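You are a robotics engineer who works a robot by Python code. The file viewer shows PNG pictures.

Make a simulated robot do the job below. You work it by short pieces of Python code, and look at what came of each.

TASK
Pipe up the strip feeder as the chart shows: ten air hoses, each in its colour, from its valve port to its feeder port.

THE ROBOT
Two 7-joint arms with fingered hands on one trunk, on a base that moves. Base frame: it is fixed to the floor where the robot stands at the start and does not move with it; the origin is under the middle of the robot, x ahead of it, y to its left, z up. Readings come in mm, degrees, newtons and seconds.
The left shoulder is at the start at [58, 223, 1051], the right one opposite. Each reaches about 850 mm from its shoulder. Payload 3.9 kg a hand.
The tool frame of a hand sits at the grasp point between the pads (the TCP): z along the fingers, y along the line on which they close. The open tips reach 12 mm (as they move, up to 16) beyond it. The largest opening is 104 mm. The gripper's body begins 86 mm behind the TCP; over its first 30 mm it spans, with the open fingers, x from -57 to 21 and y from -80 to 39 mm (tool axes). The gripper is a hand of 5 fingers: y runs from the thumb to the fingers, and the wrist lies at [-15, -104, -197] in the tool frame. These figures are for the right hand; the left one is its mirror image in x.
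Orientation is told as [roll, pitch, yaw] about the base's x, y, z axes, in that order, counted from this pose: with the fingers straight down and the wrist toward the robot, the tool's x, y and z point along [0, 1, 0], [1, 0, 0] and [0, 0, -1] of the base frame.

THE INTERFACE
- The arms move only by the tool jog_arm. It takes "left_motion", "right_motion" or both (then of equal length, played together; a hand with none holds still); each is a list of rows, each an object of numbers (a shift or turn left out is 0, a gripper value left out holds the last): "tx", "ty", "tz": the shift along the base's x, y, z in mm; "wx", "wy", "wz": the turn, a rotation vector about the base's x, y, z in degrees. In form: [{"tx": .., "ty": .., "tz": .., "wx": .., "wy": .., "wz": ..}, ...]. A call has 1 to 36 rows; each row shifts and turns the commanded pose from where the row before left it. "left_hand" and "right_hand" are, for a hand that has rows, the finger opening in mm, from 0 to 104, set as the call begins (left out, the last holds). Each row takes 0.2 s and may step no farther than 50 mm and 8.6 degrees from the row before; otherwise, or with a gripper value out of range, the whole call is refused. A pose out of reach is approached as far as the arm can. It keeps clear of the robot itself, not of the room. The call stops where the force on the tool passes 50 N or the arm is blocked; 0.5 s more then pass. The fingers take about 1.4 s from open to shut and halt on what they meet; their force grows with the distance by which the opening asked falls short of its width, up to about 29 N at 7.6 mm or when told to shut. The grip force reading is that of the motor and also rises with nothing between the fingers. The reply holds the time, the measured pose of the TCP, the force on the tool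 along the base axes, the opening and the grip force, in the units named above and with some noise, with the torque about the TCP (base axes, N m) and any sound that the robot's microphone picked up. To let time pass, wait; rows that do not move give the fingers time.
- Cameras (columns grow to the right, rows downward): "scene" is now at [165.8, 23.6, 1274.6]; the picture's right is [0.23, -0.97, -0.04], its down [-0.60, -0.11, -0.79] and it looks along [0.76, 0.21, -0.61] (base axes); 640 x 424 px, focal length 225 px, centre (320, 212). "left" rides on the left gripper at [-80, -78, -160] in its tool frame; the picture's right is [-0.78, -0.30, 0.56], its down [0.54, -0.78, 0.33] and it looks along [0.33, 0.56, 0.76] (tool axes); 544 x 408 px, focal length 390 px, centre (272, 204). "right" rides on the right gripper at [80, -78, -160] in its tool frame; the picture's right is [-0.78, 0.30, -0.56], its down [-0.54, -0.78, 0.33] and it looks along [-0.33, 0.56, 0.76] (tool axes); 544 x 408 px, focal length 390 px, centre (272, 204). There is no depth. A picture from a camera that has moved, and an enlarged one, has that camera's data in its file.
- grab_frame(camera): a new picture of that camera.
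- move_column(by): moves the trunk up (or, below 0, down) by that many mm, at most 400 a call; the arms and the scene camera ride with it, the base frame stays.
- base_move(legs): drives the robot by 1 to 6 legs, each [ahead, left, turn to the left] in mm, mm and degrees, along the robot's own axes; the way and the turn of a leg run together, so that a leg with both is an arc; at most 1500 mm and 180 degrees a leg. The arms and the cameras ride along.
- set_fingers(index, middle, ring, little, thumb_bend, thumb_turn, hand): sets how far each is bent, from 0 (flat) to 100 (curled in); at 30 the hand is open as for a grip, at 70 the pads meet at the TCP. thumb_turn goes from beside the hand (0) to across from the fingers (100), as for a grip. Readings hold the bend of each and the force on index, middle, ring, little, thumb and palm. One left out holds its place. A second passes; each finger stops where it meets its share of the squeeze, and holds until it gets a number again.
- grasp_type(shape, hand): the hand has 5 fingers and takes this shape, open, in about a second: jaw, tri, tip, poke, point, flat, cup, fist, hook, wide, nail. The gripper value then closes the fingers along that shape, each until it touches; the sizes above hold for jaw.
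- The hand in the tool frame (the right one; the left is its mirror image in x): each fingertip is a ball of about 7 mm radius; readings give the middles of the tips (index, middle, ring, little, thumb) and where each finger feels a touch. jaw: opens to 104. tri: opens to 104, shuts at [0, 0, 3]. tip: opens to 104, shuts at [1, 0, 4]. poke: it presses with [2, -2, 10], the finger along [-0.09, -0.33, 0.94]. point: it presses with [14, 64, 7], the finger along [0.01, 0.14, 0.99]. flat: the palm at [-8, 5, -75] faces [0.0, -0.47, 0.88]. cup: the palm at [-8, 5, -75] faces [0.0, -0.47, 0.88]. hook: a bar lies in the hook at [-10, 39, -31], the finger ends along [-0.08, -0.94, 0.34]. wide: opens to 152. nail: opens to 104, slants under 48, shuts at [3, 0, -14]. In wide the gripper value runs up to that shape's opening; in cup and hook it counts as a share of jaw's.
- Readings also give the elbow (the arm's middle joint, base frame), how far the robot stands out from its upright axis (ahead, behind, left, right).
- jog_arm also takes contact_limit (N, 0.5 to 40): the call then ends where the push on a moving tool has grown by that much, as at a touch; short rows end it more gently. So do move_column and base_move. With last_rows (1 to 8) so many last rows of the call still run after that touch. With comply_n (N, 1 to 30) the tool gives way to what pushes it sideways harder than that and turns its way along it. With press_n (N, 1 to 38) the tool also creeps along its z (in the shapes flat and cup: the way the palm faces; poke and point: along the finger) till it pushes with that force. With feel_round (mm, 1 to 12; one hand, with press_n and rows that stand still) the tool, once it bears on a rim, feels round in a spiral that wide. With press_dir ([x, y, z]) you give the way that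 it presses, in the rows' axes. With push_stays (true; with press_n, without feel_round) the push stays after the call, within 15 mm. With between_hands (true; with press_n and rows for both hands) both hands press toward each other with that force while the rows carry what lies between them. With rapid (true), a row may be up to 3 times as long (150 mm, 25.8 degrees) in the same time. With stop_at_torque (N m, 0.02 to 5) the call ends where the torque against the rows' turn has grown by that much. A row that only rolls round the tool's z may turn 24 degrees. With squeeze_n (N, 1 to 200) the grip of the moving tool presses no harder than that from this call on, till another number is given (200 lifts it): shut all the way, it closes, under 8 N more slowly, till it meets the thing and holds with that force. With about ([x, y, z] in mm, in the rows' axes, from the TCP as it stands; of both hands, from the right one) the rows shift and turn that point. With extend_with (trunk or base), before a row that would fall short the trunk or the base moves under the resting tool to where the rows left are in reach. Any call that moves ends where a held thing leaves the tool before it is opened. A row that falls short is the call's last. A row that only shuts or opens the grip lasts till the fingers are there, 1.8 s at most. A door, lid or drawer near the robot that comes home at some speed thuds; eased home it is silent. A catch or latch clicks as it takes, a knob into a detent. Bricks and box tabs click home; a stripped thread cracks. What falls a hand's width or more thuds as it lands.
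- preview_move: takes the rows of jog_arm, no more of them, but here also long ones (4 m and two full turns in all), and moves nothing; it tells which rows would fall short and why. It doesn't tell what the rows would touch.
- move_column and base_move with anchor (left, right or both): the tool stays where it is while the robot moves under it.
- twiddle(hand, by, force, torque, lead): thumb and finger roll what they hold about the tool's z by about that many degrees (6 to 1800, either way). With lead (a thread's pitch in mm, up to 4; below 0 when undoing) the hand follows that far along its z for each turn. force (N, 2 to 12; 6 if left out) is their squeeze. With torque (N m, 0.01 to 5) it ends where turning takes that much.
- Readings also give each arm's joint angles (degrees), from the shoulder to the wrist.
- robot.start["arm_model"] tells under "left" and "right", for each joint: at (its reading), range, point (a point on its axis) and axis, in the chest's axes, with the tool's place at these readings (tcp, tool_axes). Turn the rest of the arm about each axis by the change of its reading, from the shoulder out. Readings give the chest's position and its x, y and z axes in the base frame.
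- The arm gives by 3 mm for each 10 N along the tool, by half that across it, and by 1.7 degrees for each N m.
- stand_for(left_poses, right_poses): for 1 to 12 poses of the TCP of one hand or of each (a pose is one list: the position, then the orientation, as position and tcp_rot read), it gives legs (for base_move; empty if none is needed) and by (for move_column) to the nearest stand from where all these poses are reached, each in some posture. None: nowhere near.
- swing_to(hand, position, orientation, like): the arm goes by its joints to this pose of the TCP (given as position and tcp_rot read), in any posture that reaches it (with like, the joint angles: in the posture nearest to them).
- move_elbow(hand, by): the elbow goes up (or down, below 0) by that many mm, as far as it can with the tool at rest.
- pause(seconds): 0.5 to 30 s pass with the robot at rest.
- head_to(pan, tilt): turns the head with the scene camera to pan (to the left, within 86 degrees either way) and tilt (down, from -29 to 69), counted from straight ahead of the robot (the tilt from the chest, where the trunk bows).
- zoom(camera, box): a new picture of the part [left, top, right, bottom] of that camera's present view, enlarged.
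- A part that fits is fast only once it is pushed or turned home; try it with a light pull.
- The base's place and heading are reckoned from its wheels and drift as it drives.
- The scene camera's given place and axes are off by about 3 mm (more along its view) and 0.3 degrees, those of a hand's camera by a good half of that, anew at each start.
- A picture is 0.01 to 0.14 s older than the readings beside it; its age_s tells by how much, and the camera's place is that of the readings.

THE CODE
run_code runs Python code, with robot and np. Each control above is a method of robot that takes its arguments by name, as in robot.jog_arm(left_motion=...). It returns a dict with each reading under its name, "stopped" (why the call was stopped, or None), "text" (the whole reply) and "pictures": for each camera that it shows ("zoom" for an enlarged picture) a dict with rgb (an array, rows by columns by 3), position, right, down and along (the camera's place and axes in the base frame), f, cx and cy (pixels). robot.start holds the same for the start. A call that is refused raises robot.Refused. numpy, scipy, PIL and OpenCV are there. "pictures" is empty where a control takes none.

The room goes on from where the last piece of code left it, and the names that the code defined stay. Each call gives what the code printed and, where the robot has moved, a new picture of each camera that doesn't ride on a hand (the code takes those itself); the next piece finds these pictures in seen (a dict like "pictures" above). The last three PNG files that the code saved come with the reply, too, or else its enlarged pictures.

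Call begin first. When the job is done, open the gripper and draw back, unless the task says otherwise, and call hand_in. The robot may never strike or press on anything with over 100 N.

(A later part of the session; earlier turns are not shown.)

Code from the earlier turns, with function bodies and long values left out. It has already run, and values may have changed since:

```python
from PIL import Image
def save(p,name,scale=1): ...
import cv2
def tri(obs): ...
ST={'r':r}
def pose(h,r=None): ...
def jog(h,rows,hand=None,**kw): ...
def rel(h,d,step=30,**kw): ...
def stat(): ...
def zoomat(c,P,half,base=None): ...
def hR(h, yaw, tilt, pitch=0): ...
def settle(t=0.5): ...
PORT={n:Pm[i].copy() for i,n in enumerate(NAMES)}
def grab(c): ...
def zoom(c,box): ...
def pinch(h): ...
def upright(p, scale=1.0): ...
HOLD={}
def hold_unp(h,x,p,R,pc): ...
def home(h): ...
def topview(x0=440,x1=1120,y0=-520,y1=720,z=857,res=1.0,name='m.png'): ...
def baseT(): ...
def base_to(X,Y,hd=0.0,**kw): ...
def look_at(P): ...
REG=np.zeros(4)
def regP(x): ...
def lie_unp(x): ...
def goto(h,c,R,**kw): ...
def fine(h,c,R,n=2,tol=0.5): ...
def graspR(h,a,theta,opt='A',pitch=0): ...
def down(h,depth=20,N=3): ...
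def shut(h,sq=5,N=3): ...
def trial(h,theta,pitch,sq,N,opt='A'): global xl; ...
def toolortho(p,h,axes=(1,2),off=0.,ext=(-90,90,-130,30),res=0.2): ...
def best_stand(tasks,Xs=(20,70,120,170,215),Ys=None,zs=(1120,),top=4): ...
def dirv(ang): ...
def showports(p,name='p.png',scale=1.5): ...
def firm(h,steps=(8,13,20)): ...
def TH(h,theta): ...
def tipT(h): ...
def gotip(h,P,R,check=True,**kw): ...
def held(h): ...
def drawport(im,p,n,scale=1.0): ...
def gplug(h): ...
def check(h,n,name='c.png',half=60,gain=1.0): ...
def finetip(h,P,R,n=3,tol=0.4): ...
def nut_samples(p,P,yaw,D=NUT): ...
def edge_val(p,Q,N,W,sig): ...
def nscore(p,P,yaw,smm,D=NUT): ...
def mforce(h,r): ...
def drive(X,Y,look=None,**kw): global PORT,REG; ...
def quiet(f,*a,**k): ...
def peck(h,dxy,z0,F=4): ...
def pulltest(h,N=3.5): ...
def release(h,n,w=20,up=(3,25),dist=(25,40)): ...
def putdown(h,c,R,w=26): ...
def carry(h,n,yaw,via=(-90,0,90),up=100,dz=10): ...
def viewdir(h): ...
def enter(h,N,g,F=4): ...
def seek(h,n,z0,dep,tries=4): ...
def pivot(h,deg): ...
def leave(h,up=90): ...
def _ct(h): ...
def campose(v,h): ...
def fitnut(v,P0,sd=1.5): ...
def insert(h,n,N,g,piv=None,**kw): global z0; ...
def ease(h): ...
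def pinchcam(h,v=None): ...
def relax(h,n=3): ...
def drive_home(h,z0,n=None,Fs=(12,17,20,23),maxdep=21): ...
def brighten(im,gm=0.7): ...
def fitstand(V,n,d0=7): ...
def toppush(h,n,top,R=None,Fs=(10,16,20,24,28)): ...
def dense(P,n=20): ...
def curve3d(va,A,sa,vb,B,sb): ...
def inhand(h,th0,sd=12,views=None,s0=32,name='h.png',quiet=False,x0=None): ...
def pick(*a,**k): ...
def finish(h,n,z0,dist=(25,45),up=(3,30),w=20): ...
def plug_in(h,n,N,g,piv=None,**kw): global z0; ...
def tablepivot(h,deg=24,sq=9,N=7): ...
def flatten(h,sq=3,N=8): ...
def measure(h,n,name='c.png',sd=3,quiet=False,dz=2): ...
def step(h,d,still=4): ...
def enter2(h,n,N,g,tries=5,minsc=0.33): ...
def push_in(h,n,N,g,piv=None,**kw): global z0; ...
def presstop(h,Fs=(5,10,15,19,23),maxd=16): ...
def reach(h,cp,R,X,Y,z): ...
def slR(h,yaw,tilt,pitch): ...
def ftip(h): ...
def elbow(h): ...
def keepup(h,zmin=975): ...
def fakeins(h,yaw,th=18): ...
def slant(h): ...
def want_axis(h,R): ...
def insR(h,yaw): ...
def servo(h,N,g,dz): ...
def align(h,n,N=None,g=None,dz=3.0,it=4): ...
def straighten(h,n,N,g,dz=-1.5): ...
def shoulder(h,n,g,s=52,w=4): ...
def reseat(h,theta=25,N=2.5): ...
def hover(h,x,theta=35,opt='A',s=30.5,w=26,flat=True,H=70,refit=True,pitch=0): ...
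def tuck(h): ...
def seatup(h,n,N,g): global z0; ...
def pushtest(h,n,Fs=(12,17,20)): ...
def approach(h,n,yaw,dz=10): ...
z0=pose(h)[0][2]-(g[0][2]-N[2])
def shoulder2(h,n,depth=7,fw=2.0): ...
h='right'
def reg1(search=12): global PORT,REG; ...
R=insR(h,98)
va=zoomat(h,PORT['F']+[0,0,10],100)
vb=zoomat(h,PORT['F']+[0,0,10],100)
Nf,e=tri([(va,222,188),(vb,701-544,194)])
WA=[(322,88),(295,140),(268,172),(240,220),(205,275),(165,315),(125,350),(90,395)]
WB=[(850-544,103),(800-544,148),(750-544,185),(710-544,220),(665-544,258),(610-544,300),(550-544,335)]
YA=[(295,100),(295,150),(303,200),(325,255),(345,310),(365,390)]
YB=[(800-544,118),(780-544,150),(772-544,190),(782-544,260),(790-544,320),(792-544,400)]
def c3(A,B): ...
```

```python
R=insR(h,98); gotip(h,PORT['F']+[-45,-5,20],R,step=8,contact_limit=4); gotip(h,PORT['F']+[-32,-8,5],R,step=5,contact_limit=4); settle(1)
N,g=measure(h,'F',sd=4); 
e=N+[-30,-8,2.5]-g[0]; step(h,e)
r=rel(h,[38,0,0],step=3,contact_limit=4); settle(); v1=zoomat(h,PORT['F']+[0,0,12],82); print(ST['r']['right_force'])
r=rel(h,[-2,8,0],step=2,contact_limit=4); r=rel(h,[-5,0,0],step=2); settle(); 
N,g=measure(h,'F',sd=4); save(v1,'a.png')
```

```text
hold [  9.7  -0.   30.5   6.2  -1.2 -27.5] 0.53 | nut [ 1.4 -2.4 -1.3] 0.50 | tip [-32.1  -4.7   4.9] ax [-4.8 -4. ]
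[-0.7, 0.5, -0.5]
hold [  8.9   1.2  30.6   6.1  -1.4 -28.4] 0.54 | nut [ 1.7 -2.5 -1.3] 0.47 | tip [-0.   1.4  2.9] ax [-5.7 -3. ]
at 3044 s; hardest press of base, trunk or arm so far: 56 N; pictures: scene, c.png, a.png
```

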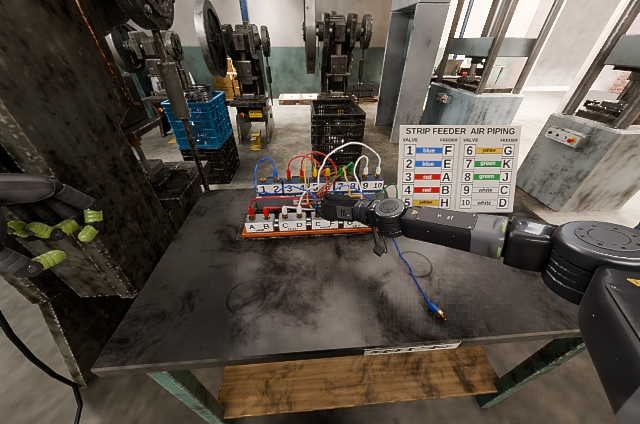

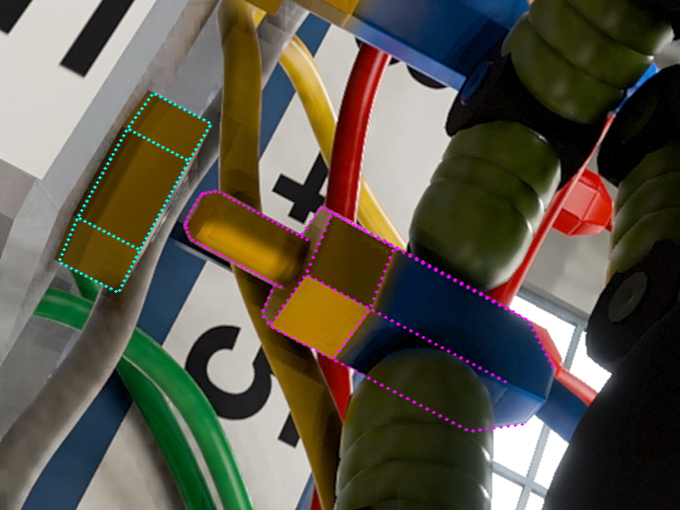

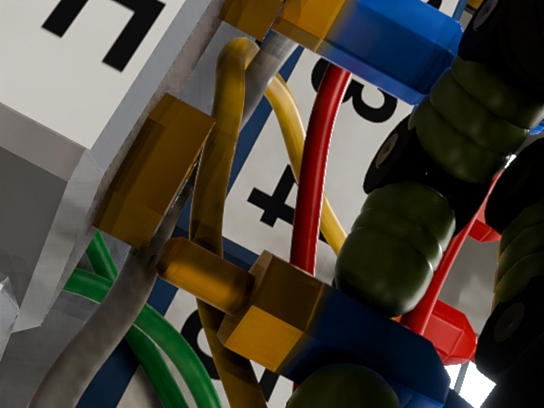

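```python
okk,N,g=align(h,'F',N,g,dz=2.5); print(okk)
inn=False
if okk: inn,N,g=enter2(h,'F',N,g,tries=3); print(inn)
if inn: N,g=seatup(h,'F',N,g)
```

```text
hold [  8.5   1.   30.6   6.1  -1.3 -28.6] 0.54 | nut [ 1.4 -1.  -0.1] 0.42 | tip [2.1 1.  2.2] ax [-6.4 -0.9]
hold [  8.7   1.1  30.6   6.1  -1.3 -28.5] 0.54 | nut [ 2.2 -2.3 -1.7] 0.42 | tip [-0.3 -0.4  2.2] ax [-6.3 -0.8]
hold [  8.7   1.1  30.6   6.   -1.4 -28.1] 0.54 | nut [-0.4  0.3 -1.6] 0.21 | tip [ 3.3 -3.   3. ] ax [-6.2 -0.9]
hold [  8.5   0.9  30.6   6.2  -1.3 -28.5] 0.54 | nut [ 1.4 -2.  -0.6] 0.45 | tip [-1.5  4.1  2.5] ax [-6.5 -1. ]
False
at 3051 s; hardest press of base, trunk or arm so far: 56 N; pictures: scene, c.png
```

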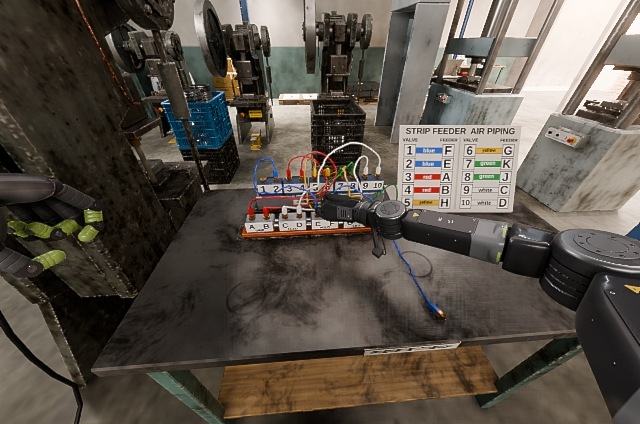

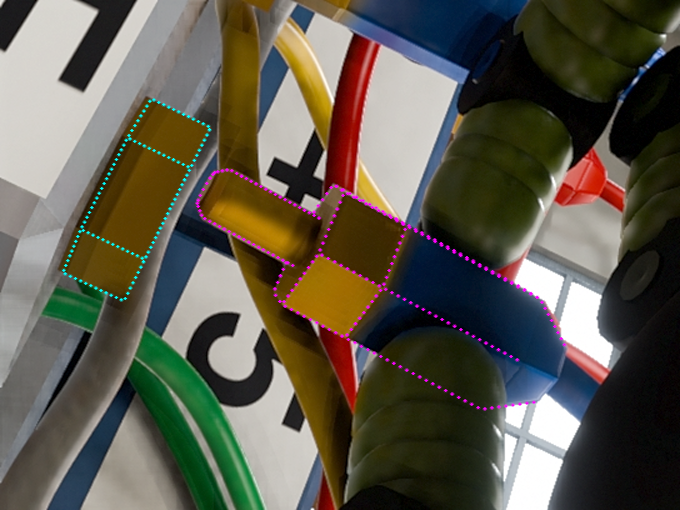

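```python
REG=REG+np.array([1.4,-2.0,0,0]); PORT=regP(REG)
N,g=measure(h,'F')
okk,N,g=align(h,'F',N,g,dz=2.5); print(okk)
inn=False
if okk and HOLD[h]['sn']>0.35: inn,N,g=enter2(h,'F',N,g,tries=2); print(inn)
```

```text
hold [  8.4   0.9  30.6   6.2  -1.3 -28.6] 0.54 | nut [ 0.2  0.2 -0.5] 0.45 | tip [-1.7  4.   2.5] ax [-6.5 -1. ]
hold [  8.6   1.1  30.6   6.3  -1.3 -28.5] 0.54 | nut [ 0.6 -0.5 -1.2] 0.44 | tip [1.3 1.  2.3] ax [-6.3 -0.8]
True
hold [  8.3   0.9  30.6   6.1  -1.3 -28.5] 0.53 | nut [ 0.5 -0.5 -1.3] 0.42 | tip [0.9 0.8 1.8] ax [-6.6 -1.1]
hold [ 10.4   1.1  30.5   6.3  -1.2 -29.2] 0.47 | nut [ 0.7 -0.1 -1.7] 0.38 | tip [ 2.2  1.6 -2.3] ax [-4.6 -0.6]
  try 0 depth 2.3 F [0.6 0.2 1.3]
True
at 3055 s; hardest press of base, trunk or arm so far: 56 N; pictures: scene, c.png
```

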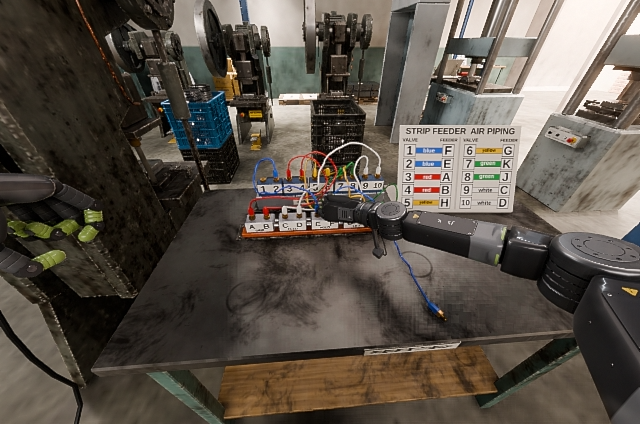

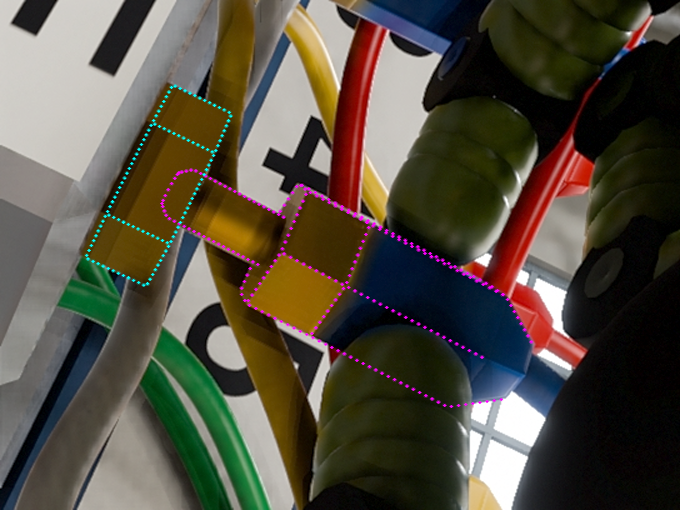

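```python
N,g=seatup(h,'F',N,g)
```

```text
F [1.1 0.2 3.1]
hold [ 13.3  -1.5  30.3   6.5  -0.8 -26.6] 0.44 | nut [ 0.5  0.  -0.5] 0.39 | tip [ 1.6  1.1 -3.5] ax [-1.3 -2.8]
depth 5.9 [1.2 0.3 4.4]
hold [ 13.7  -1.6  30.    6.1  -1.  -26.5] 0.43 | nut [ 0.3  0.  -0.9] 0.40 | tip [ 1.6  1.1 -5.8] ax [-0.7 -2.8]
at 3059 s; hardest press of base, trunk or arm so far: 56 N; pictures: scene, c.png
```

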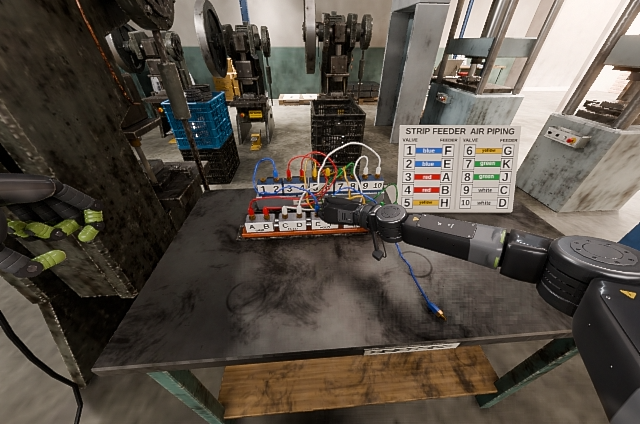

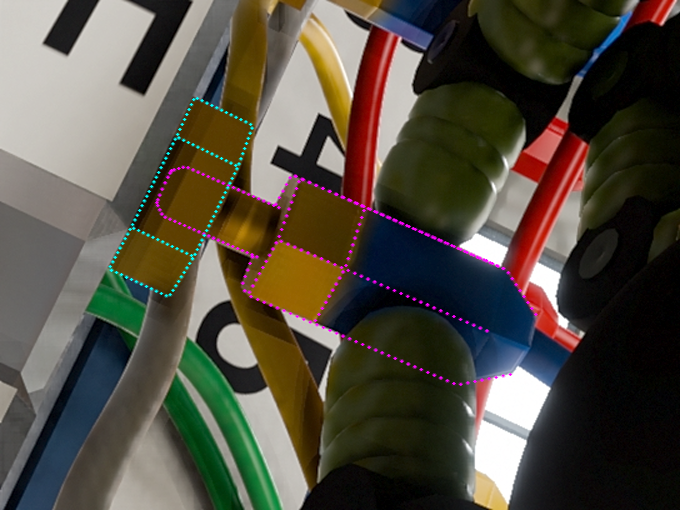

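```python
okp,N,g=pushtest(h,'F'); print(okp)
```

```text
push 12 depth 10.6 [-0.4 -0.6 11.8] 28.7 29.9
SOUND heard snap
push 17 depth 16.1 [-0.2 -0.5 13.5] 28.7 30.4
snap True
pull [-2.  -0.2 -3.5] steps 4
hold [ 16.4   2.8  29.    6.2  -1.2 -26.9] 0.28 | nut [ 0.9 -0.3 -0.5] 0.40 | tip [  2.5   1.8 -12.2] ax [1.2 2. ]
True
at 3070 s; hardest press of base, trunk or arm so far: 56 N; pictures: scene, c.png
```

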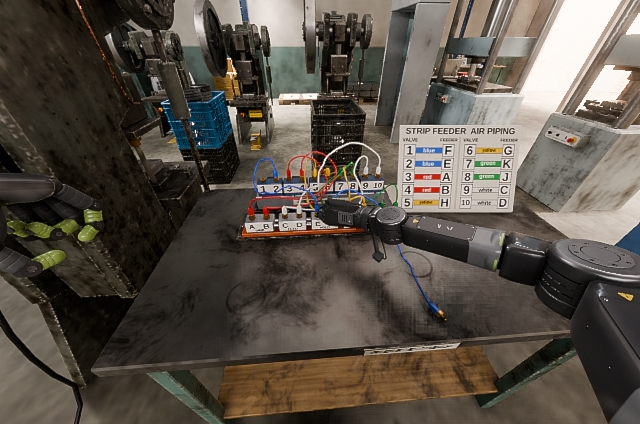

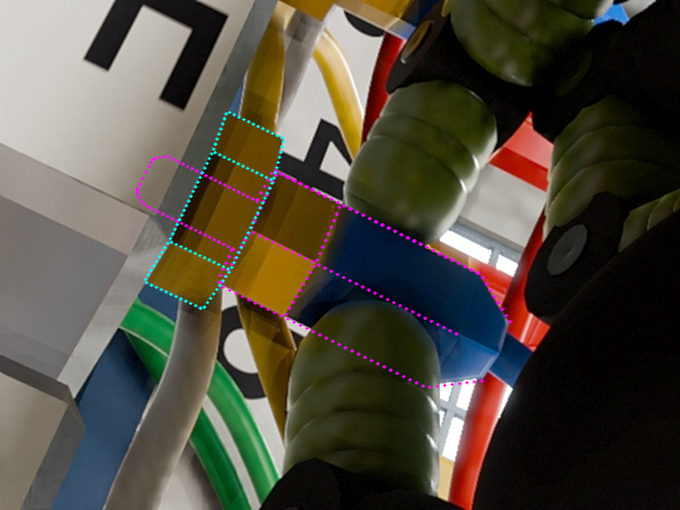

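```python
release(h,'F',w=20,dist=(25,40),up=(4,25)); r=rel(h,[-20,25,60],step=10,contact_limit=4); settle(); upright(grab(h)).save('a.png')
leave('right'); home('left'); look_at([640,30,860]); settle(); topview(460,900,-200,300,res=0.6)
```

```text
at 3093 s; hardest press of base, trunk or arm so far: 56 N; pictures: scene, a.png, m.png
```

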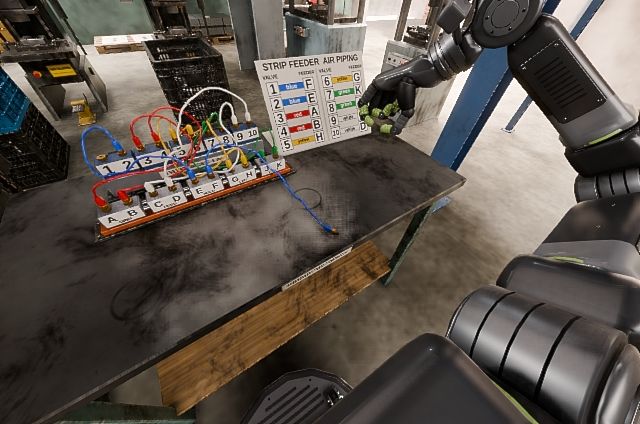

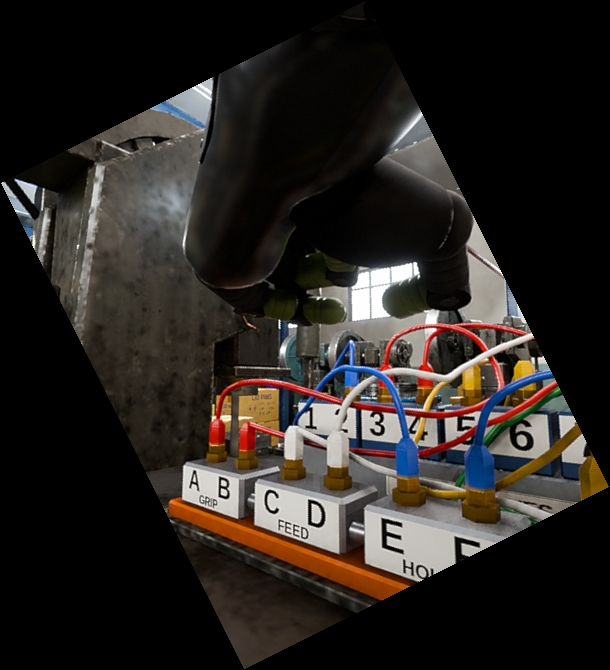

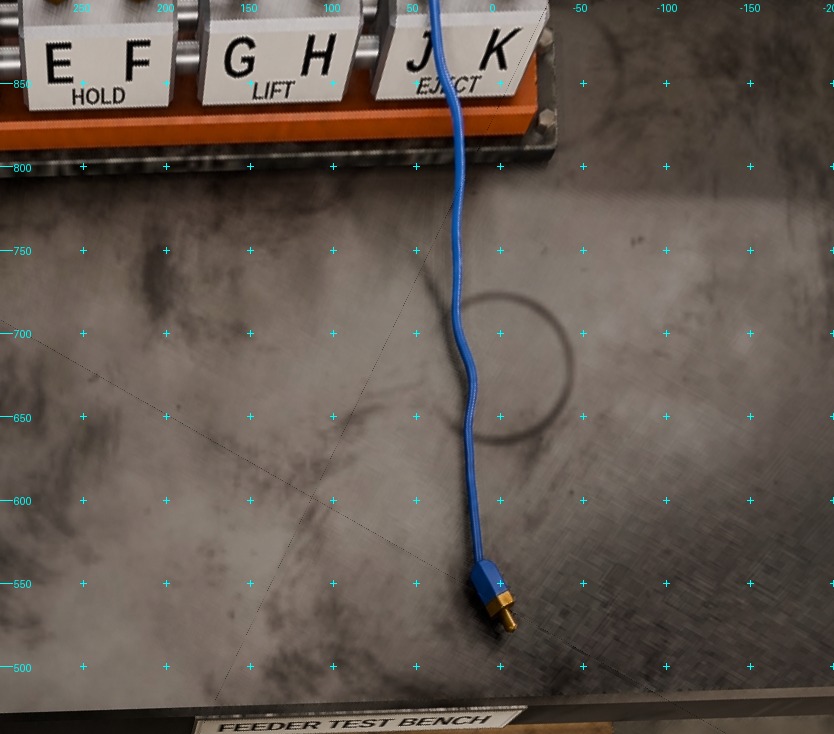

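```python
b=best_stand([('left',[548,8,857],graspR('left',dirv(-154),24))],Xs=(-30,20,70),Ys=range(-200,101,50),top=3)
tuck('right'); reg0=REG.copy()
drive(b[1],b[2],look=[750,150,880]); reg1(); d=(REG-reg0)[:2]; look_at([580,10,860]); settle()
h='left'
okp=pick(h,np.array([544,3])+d,-154,theta=24,s=32,sp=9); print(okp,elbow(h))
```

```text
(47, 70, 0, 1120, [47], [[66, 27, -63, 84, 94, -68, -11]])
(45, 70, -50, 1120, [45], [[65, 33, -61, 86, 97, -70, -15]])
(44, 20, 0, 1120, [44], [[69, 21, -61, 69, 96, -71, -20]])
base [68.  15.2  1. ]
register: too few 1
register: too few 1
1 [-1.4  3.3  0. ]
[ 0.9 30.8 -0.   2. ]
lying [ 542.3   10.2 -152.2  856.9   -0.1   -0.2] score 0.53
lying [ 539.8    9.7 -152.1  857.1   -0.2    0.9] score 0.59
w 25.6 F 0.1 ff [0.6, 0.1, 0.1, 0.0, 2.9, 0.0] tcp [546.2  10.8 844.1] f [0.  1.6 3.5]
   idx [-2.6, 20.3, -14.0] at [558.6  -5.7 857.8] touch [1.6, 19.0, -8.3] d [ 0.7  1.9 -6.9]
   thb [-2.2, -19.8, -14.7] at [540.5  30.1 858.5] touch [1.9, -22.9, -7.1] d [-0.9  3.1 -8.6]
w 8.3 F 9.3 ff [8.3, 0.0, 0.0, 0.0, 8.5, 0.0] tcp [546.   11.1 863.5] f [-0.1 -0.3  0. ]
   idx [-4.2, 10.0, -14.8] at [552.5   3.2 878.7] touch [-4.1, 6.1, -12.2] d [-2.7  3.  -2.4]
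   thb [-3.0, -13.8, -14.8] at [542.5  24.8 878.3] touch [-4.0, -8.7, -10.4] d [-0.  -5.7 -3.6]
inhand left th,ph,s,n,y,roll [158.9  -2.8  31.5  -3.2  -0.3 -23.9] score 0.53
True [ 394.7  385.8 1086.3]
at 3119 s; hardest press of base, trunk or arm so far: 56 N; pictures: scene, pk.png
```

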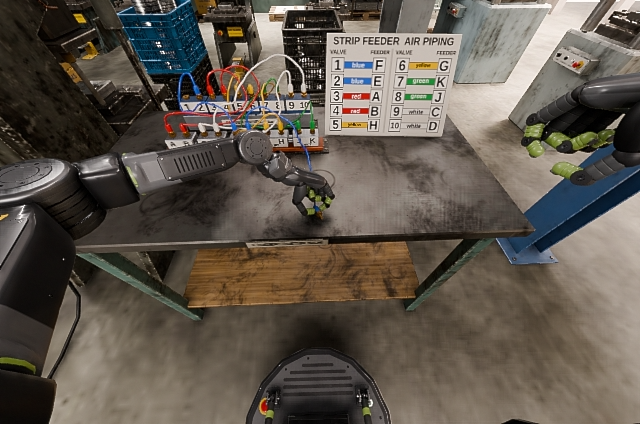

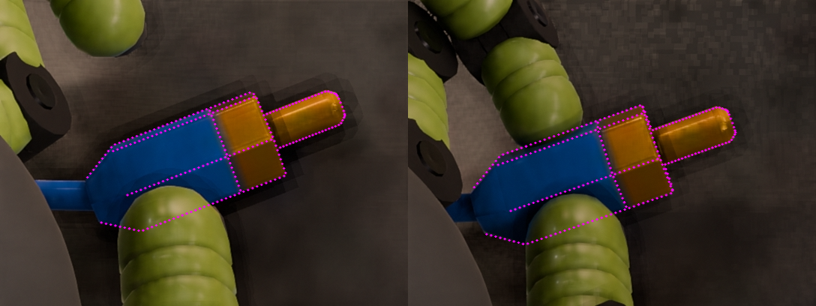

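```python
THMIN=15.
c=pinch(h); R=pose(h)[1]
goto(h,c+[40,20,140],R,step=10); keepup(h,1060)
goto(h,[700,80,1260],insR(h,65),step=12,astep=4); print(held(h),elbow(h))
drive(208,305,look=[900,380,980]); reg1(); print(held(h),pinch(h),elbow(h))
goto(h,[880,460,1200],insR(h,90),step=10,astep=4); settle(1); v1=zoom('scene',[180,40,480,290])
quiet(inhand,h,HOLD[h]['x'][0],x0=HOLD[h]['x'],s0=32,sd=10,name=None); print(HOLD[h]['x'],HOLD[h]['score'])
R=insR(h,98); gotip(h,PORT['1']+[-50,15,80],R,step=10,astep=3,contact_limit=4); settle(1); v2=zoom('scene',[180,40,480,290])
Image.fromarray(np.hstack([v1['rgb'],v2['rgb']])).save('a.png'); upright(grab(h)).save('b.png')
```

```text
True [ 345.9  364.1 1301.6]
base [205.5 304.2   1.2]
register: too few 1
register: too few 1
1 [-1.9 -0.9  0. ]
[-1.  24.2 -0.   2. ]
True [ 835.8  370.3 1259.5] [ 479.5  653.  1300.6]
[166.    0.8  31.2  -5.5  -0.3  27.1] 0.559870995446243
at 3143 s; hardest press of base, trunk or arm so far: 56 N; pictures: scene, a.png, b.png
```

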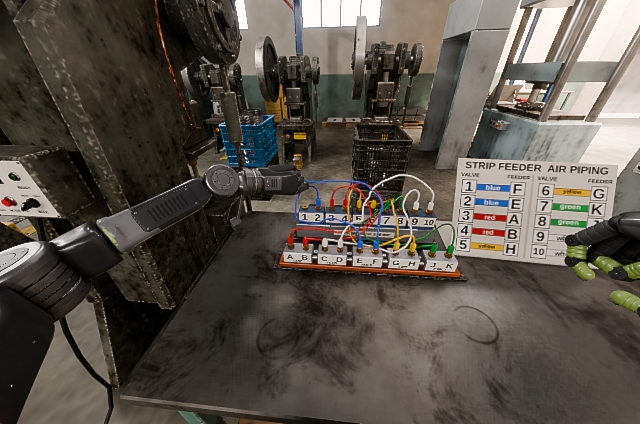

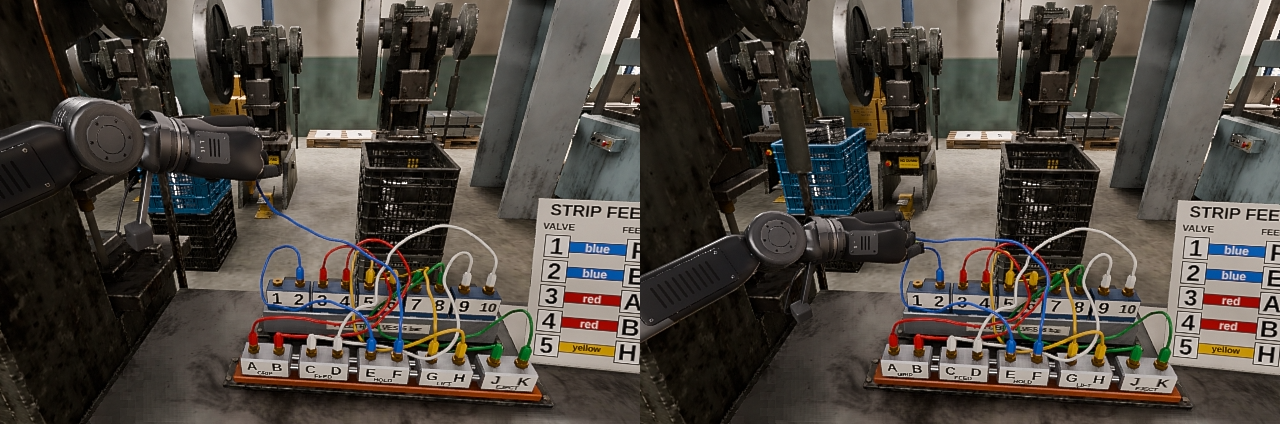

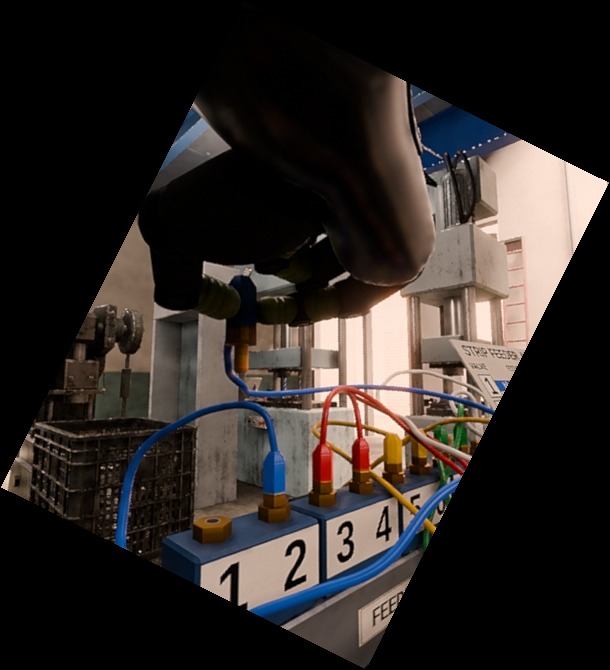

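```python
R=insR(h,100); gotip(h,PORT['1']+[-45,8,12],R,step=6,contact_limit=4); settle()
quiet(inhand,h,HOLD[h]['x'][0],x0=HOLD[h]['x'],s0=31,sd=8,name=None); print(HOLD[h]['x'],HOLD[h]['score'])
okk,N,g=approach(h,'1',100,dz=9); print(okk)
inn=False
if okk and HOLD[h]['sn']>0.35: inn,N,g=enter2(h,'1',N,g,tries=3); print(inn)
if inn: N,g=seatup(h,'1',N,g)
upright(grab(h)).save('a.png')
```

```text
[165.3   1.5  31.5  -4.5  -0.8  27.1] 0.49658499347823204
F [-0.9, 0.3, 0.3] cam [814. 547. 979.]
hold [166.4   0.9  31.2  -5.9  -0.1  26.3] 0.52 | nut [ 0.4 -0.  -1.3] 0.53 | tip [ 0.1 -0.6 13.4] ax [-1.2  0.5]
hold [166.1   1.   31.2  -5.5  -0.2  27.1] 0.53 | nut [-0.1 -0.8 -1.5] 0.49 | tip [ 1.7 -1.8  3.6] ax [-0.8  0.4]
hold [166.3   1.   31.2  -5.4  -0.3  27.1] 0.52 | nut [ 1.   0.1 -2.1] 0.50 | tip [-0.4  0.5  2.1] ax [-1.   0.5]
hold [165.9   1.3  31.3  -5.4  -0.4  27.1] 0.52 | nut [-0.8 -1.3 -2.2] 0.50 | tip [ 1.  -0.5  2.9] ax [-0.7  0.1]
True
hold [165.9   1.3  31.3  -5.3  -0.4  27.1] 0.51 | nut [-0.4 -1.4 -1.3] 0.49 | tip [ 1.3 -1.7  1.6] ax [-0.6  0.1]
hold [159.7   4.7  31.2  -5.   -0.6  26.9] 0.42 | nut [-0.2 -0.8 -2.2] 0.51 | tip [ 3.  -2.2 -1.3] ax [ 4.8 -4.3]
  try 0 depth 1.3 F [ 0.2 -0.1  1.1]
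hold [160.5   4.4  31.3  -4.9  -0.1  27.1] 0.40 | nut [ 0.7 -0.4 -3.3] 0.51 | tip [ 3.3 -2.3 -4.3] ax [ 3.9 -3.3]
  more depth 4.3 F [ 0.2 -0.2  2.9]
True
F [-1.8  1.7  2.7]
hold [161.4   4.1  31.1  -4.7  -0.2  27.1] 0.41 | nut [ 0.8  0.4 -1.9] 0.51 | tip [ 3.  -2.2 -4.6] ax [ 3.1 -2.8]
depth 5.0 [-1.6  1.4  5.2]
hold [161.1   3.8  31.   -4.7  -0.2  27.1] 0.39 | nut [ 0.7 -0.3 -2. ] 0.51 | tip [ 3.9 -2.8 -4.6] ax [ 3.8 -2.7]
at 3164 s; hardest press of base, trunk or arm so far: 56 N; pictures: scene, c.png, a.png
```

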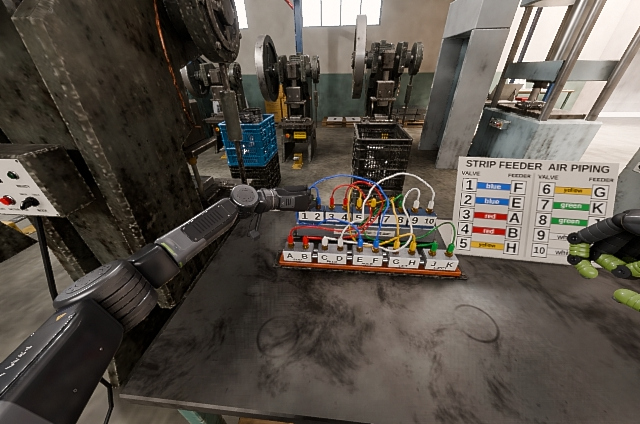

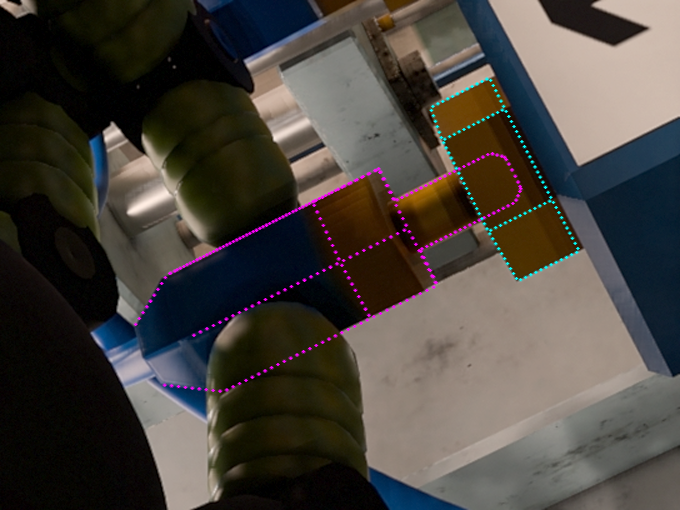

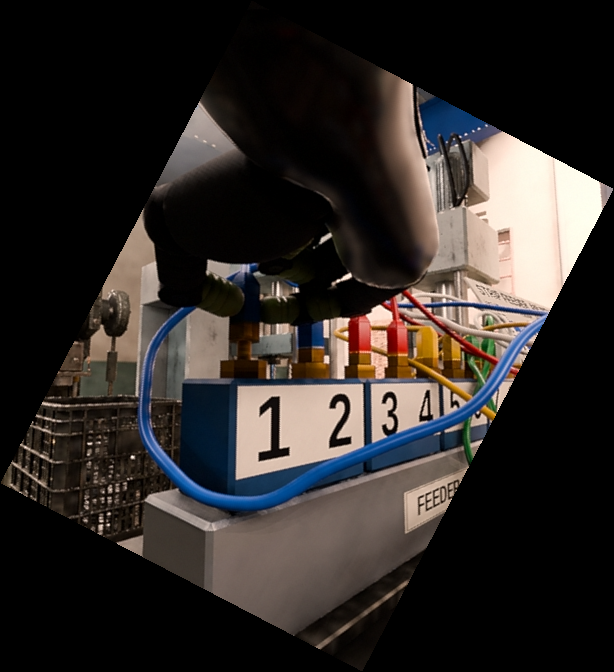

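```python
r=step(h,[-1.8,1.5,0]); print(mforce(h,r))
r=jog(h,[{}]*10,press_n=6,press_dir=[0,0,-1]); print('depth',round(z0-pose(h)[0][2],1),mforce(h,r))
okp,N,g=pushtest(h,'1'); print(okp)
```

```text
[0.1 0.7 4.9]
depth 6.9 [-0.1  1.4  5. ]
push 12 depth 9.7 [ 0.2  0.5 11.5] 29.5 30.1
SOUND heard snap
push 17 depth 13.8 [ 0.   0.4 13.1] 29.5 30.6
snap True
pull [-0.8  0.8 -3.9] steps 5
hold [161.8   5.5  30.8  -5.6  -0.3  27.2] 0.28 | nut [ 0.9  0.1 -2.6] 0.54 | tip [  3.6  -2.6 -11.9] ax [ 2.7 -4. ]
True
at 3179 s; hardest press of base, trunk or arm so far: 56 N; pictures: scene, c.png
```

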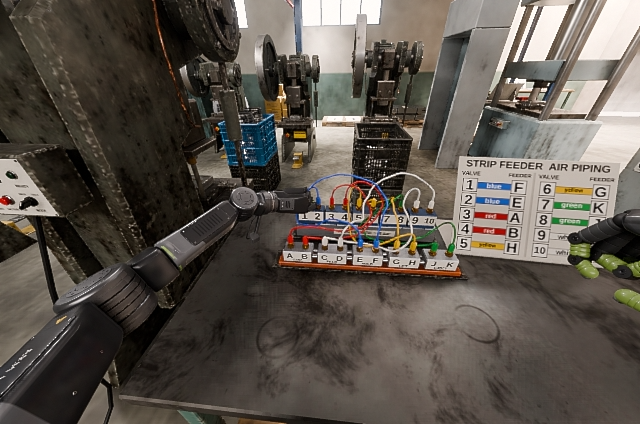

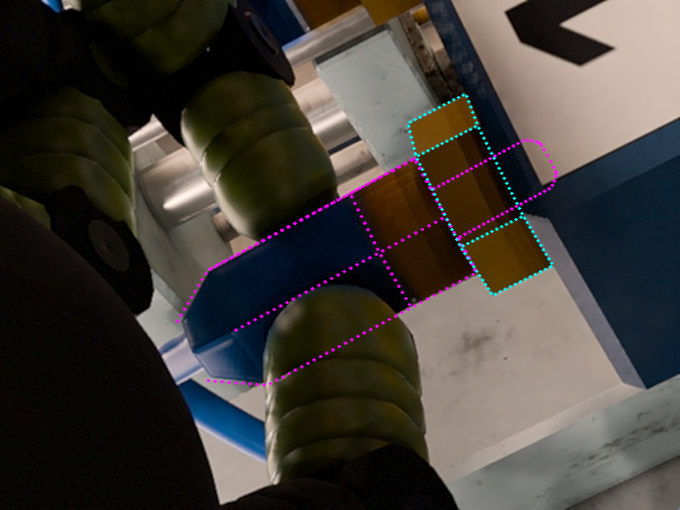

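```python
release(h,'1',w=20,dist=(25,35),up=(4,15)); settle(); a=upright(grab(h))
r=rel(h,[-40,20,50],step=10,contact_limit=4); settle(); b=upright(grab(h))
Image.fromarray(np.hstack([np.array(a.resize((600,650))),np.array(b.resize((600,650)))])).save('a.png')
leave('left'); base_to(195,230); look_at([900,240,960]); settle(1)
save(zoomat('scene',[900,240,965],100),'b.png')
```

```text
base [196.3 226.3   1.3]
at 3202 s; hardest press of base, trunk or arm so far: 56 N; pictures: scene, a.png, b.png
```

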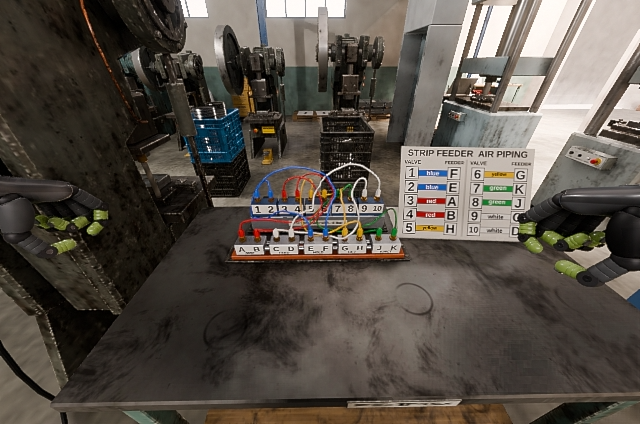

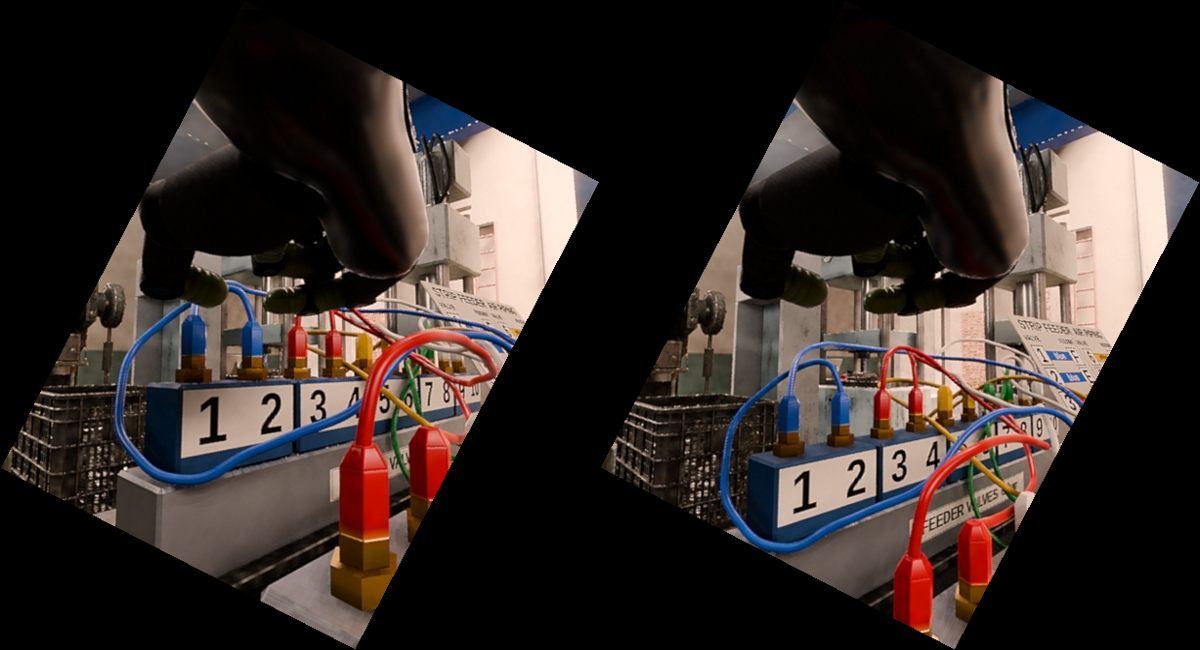

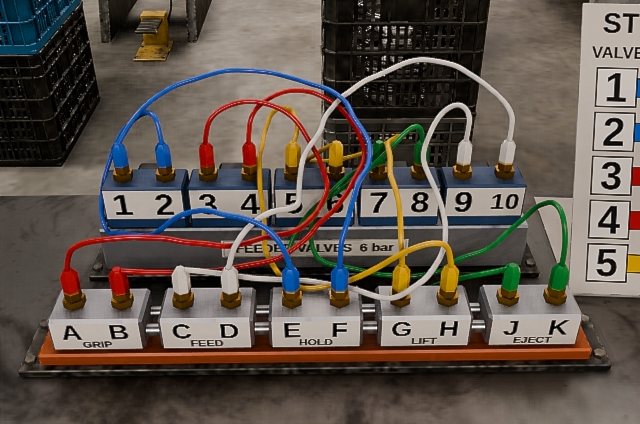

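```python
h='right'; REG=REG+np.array([0,1.5,0,0]); PORT=regP(REG)
R=hR(h,65,-72); tiles={}
def shot(n):
    v=zoomat(h,PORT[n]+[0,0,12],26); im=np.array(upright(v).convert('RGB')); H_,W_=im.shape[:2]; s=int(min(H_,W_)*0.30)
    return cv2.resize(brighten(im[H_//2-s:H_//2+s,W_//2-s:W_//2+s]),(240,240))
jog(h,[{}]*4,hand=25)
goto(h,[700,60,1120],R,step=25,astep=6)
for Y,ns in ((60,['10','9','8','K','J','H']),(190,['7','6','5','G','F','E']),(380,['4','3','2','1','D','C','B','A'])):
    if Y>300: base_to(195,380)
    goto(h,[735,Y,1035],R,step=20,contact_limit=5); settle(); print(elbow(h).round())
    for n in ns: tiles[n]=shot(n)
def mont(ns): return np.vstack([np.hstack([cv2.putText(tiles[n].copy(),n,(5,28),0,1,(0,255,255),2) for n in ns[i:i+5]]) for i in (0,5)])
Image.fromarray(mont([str(i) for i in range(1,11)])).save('a.png'); Image.fromarray(mont(list('ABCDEFGHJK'))).save('b.png')
```

```text
[ 438. -241. 1187.]
[ 525. -125. 1202.]
base [196.  376.8   1.3]
[ 540.   66. 1199.]
at 3224 s; hardest press of base, trunk or arm so far: 56 N; pictures: scene, a.png, b.png
```

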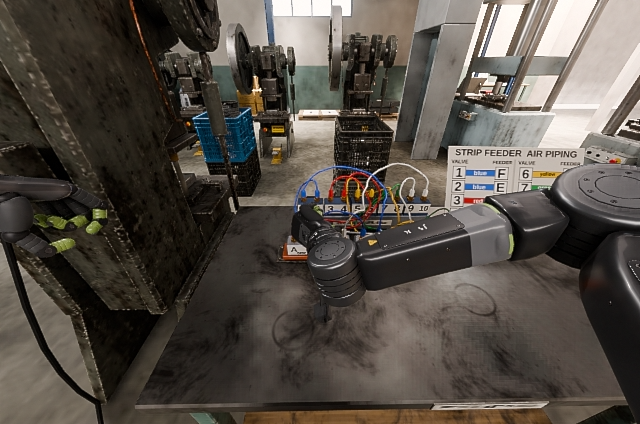

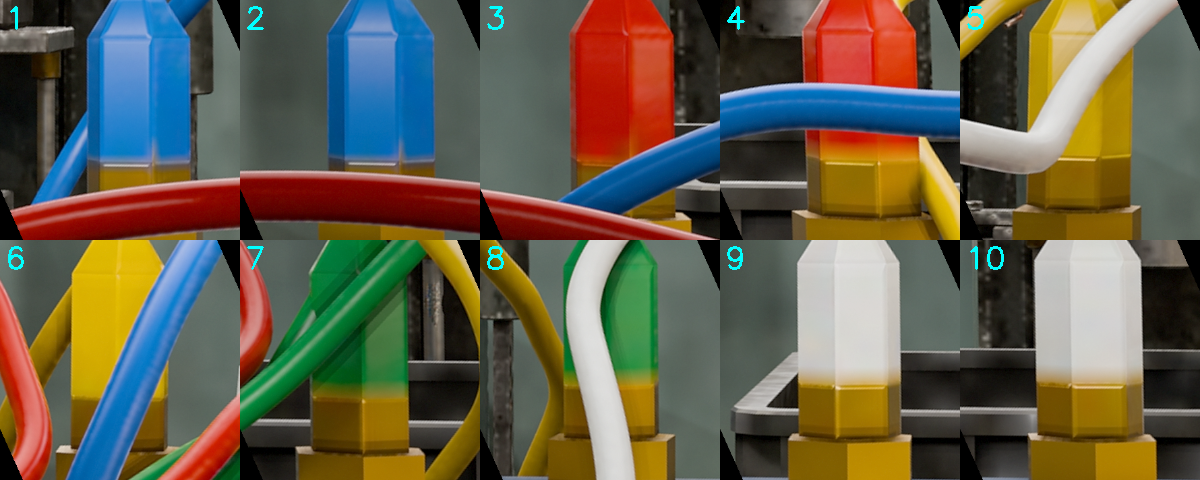

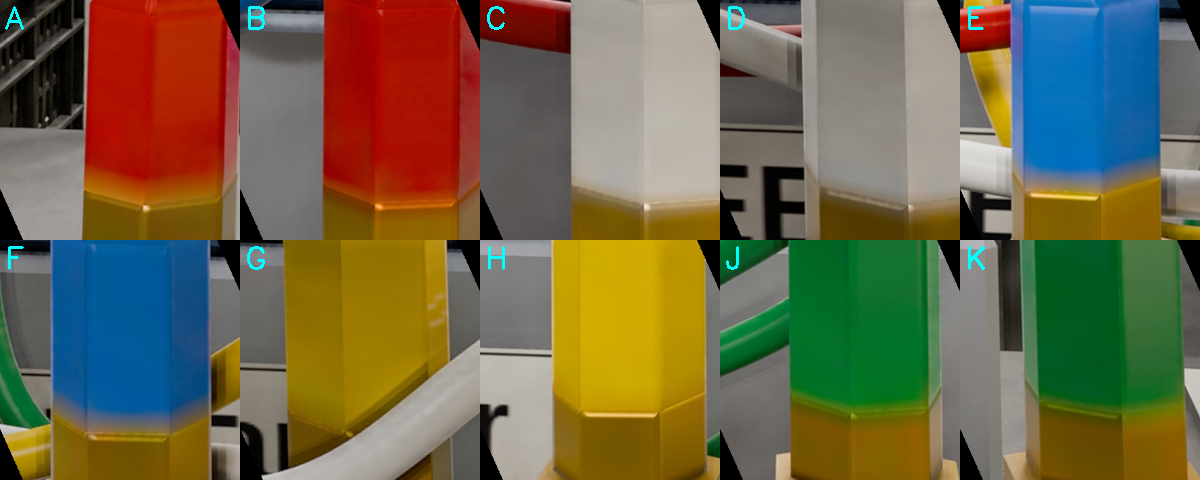

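```python
def shot(n,half=52):
    v=zoomat(h,PORT[n]+[0,0,6],half); im=np.array(upright(v).convert('RGB')); H_,W_=im.shape[:2]; s=int(min(H_,W_)*0.28)
    return cv2.resize(brighten(im[H_//2-s:H_//2+s,W_//2-s:W_//2+s]),(240,240))
goto(h,[735,400,1075],R,step=15); settle()
for n in ('1','2','3','4'): tiles[n]=shot(n,32)
goto(h,[735,390,985],R,step=15,contact_limit=5); settle()
for n in 'ABCD': tiles[n]=shot(n)
base_to(195,230)
goto(h,[735,220,985],R,step=15,contact_limit=5); settle()
for n in 'EFG': tiles[n]=shot(n)
goto(h,[735,70,985],R,step=15,contact_limit=5); settle(); print(elbow(h))
for n in 'HJK': tiles[n]=shot(n)
Image.fromarray(np.hstack([tiles[n] for n in '1234'])).save('a.png'); Image.fromarray(mont(list('ABCDEFGHJK'))).save('b.png')
leave('right'); look_at([960,-100,980]); settle(); save(zoomat('scene',[980,-200,980],90),'c.png')
```

```text
base [193.4 232.1   0.9]
[ 452.4 -224.7 1163.8]
at 3250 s; hardest press of base, trunk or arm so far: 56 N; pictures: scene, a.png, b.png, c.png
```

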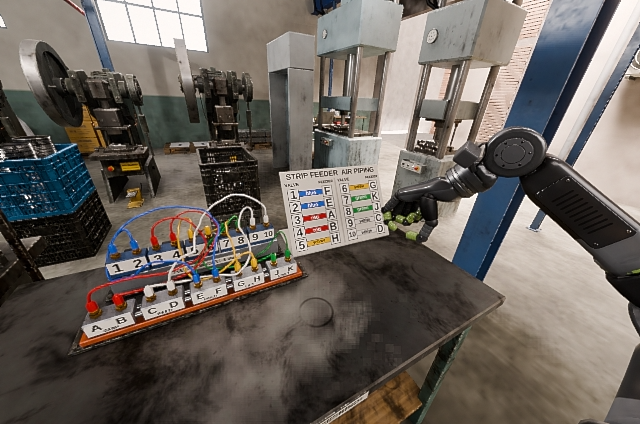

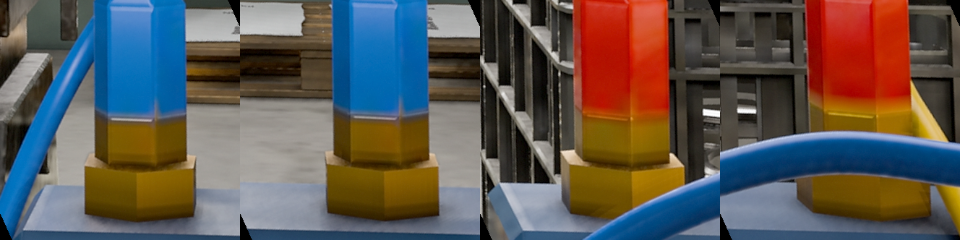

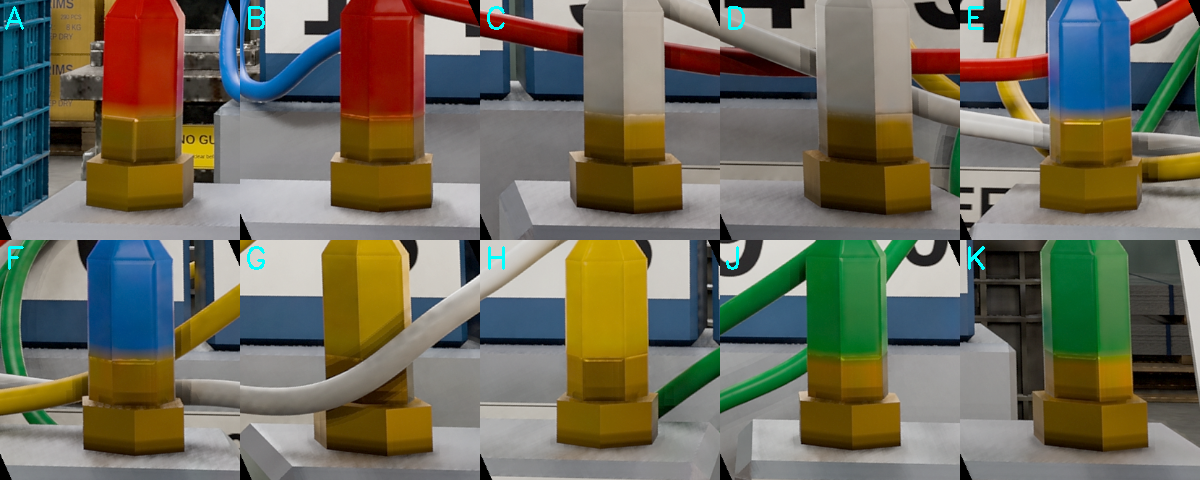

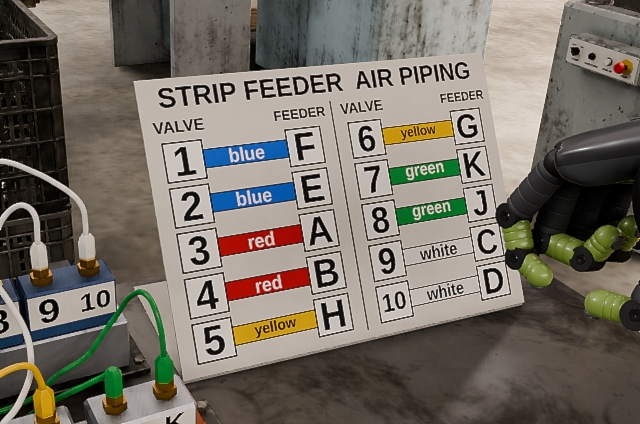

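```python
jog('left',[{}]*8,hand=80); jog('right',[{}]*8,hand=80)
base_to(0,200); look_at([900,200,950]); settle(3); stat()
save(zoomat('scene',[900,235,965],75),'a.png')
```

```text
base [  3.8 199.1   0.9]
left [ 389.9  570.9 1108.9] y [ 98. -17.   0.] z [ -5. -26. -97.] w 84.8 F 0.0 q [124.  86. -84. 110. 107. -82.  23.] el [  64.  752. 1131.]
right [ 396.8 -166.5 1109.5] y [98. 18. -0.] z [ -5.  26. -96.] w 78.5 F 0.0 q [137.  89. -96. 110. 107. -84.  22.] el [  70. -343. 1127.]
base [  3.8 199.1] 0.9 chest [   1.4  202.3 1113.5] out [452.0, 404.0, 612.0, 612.0] t 3262.3
at 3262 s; hardest press of base, trunk or arm so far: 56 N; pictures: scene, a.png
```

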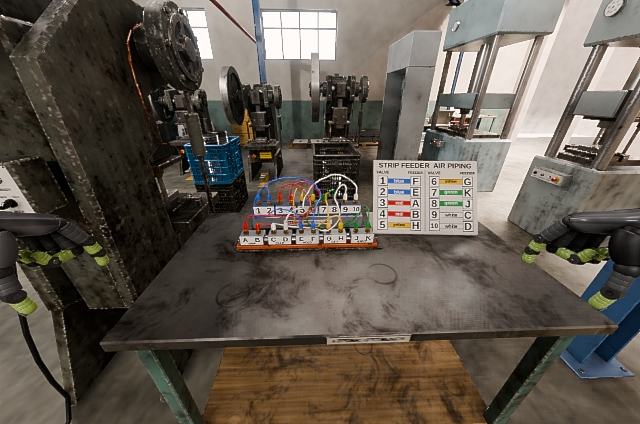

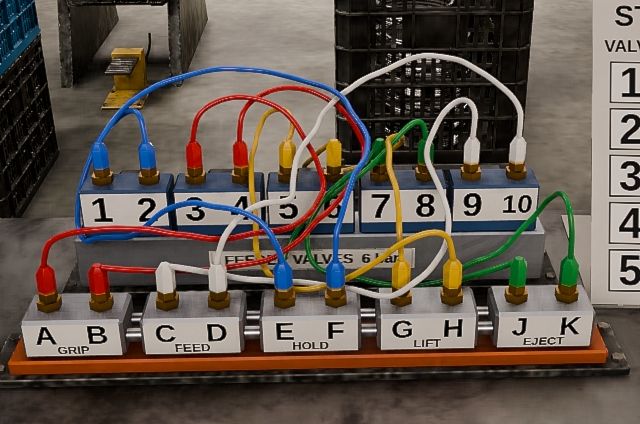

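Request:
hand_in()

```text
Handed in.
```

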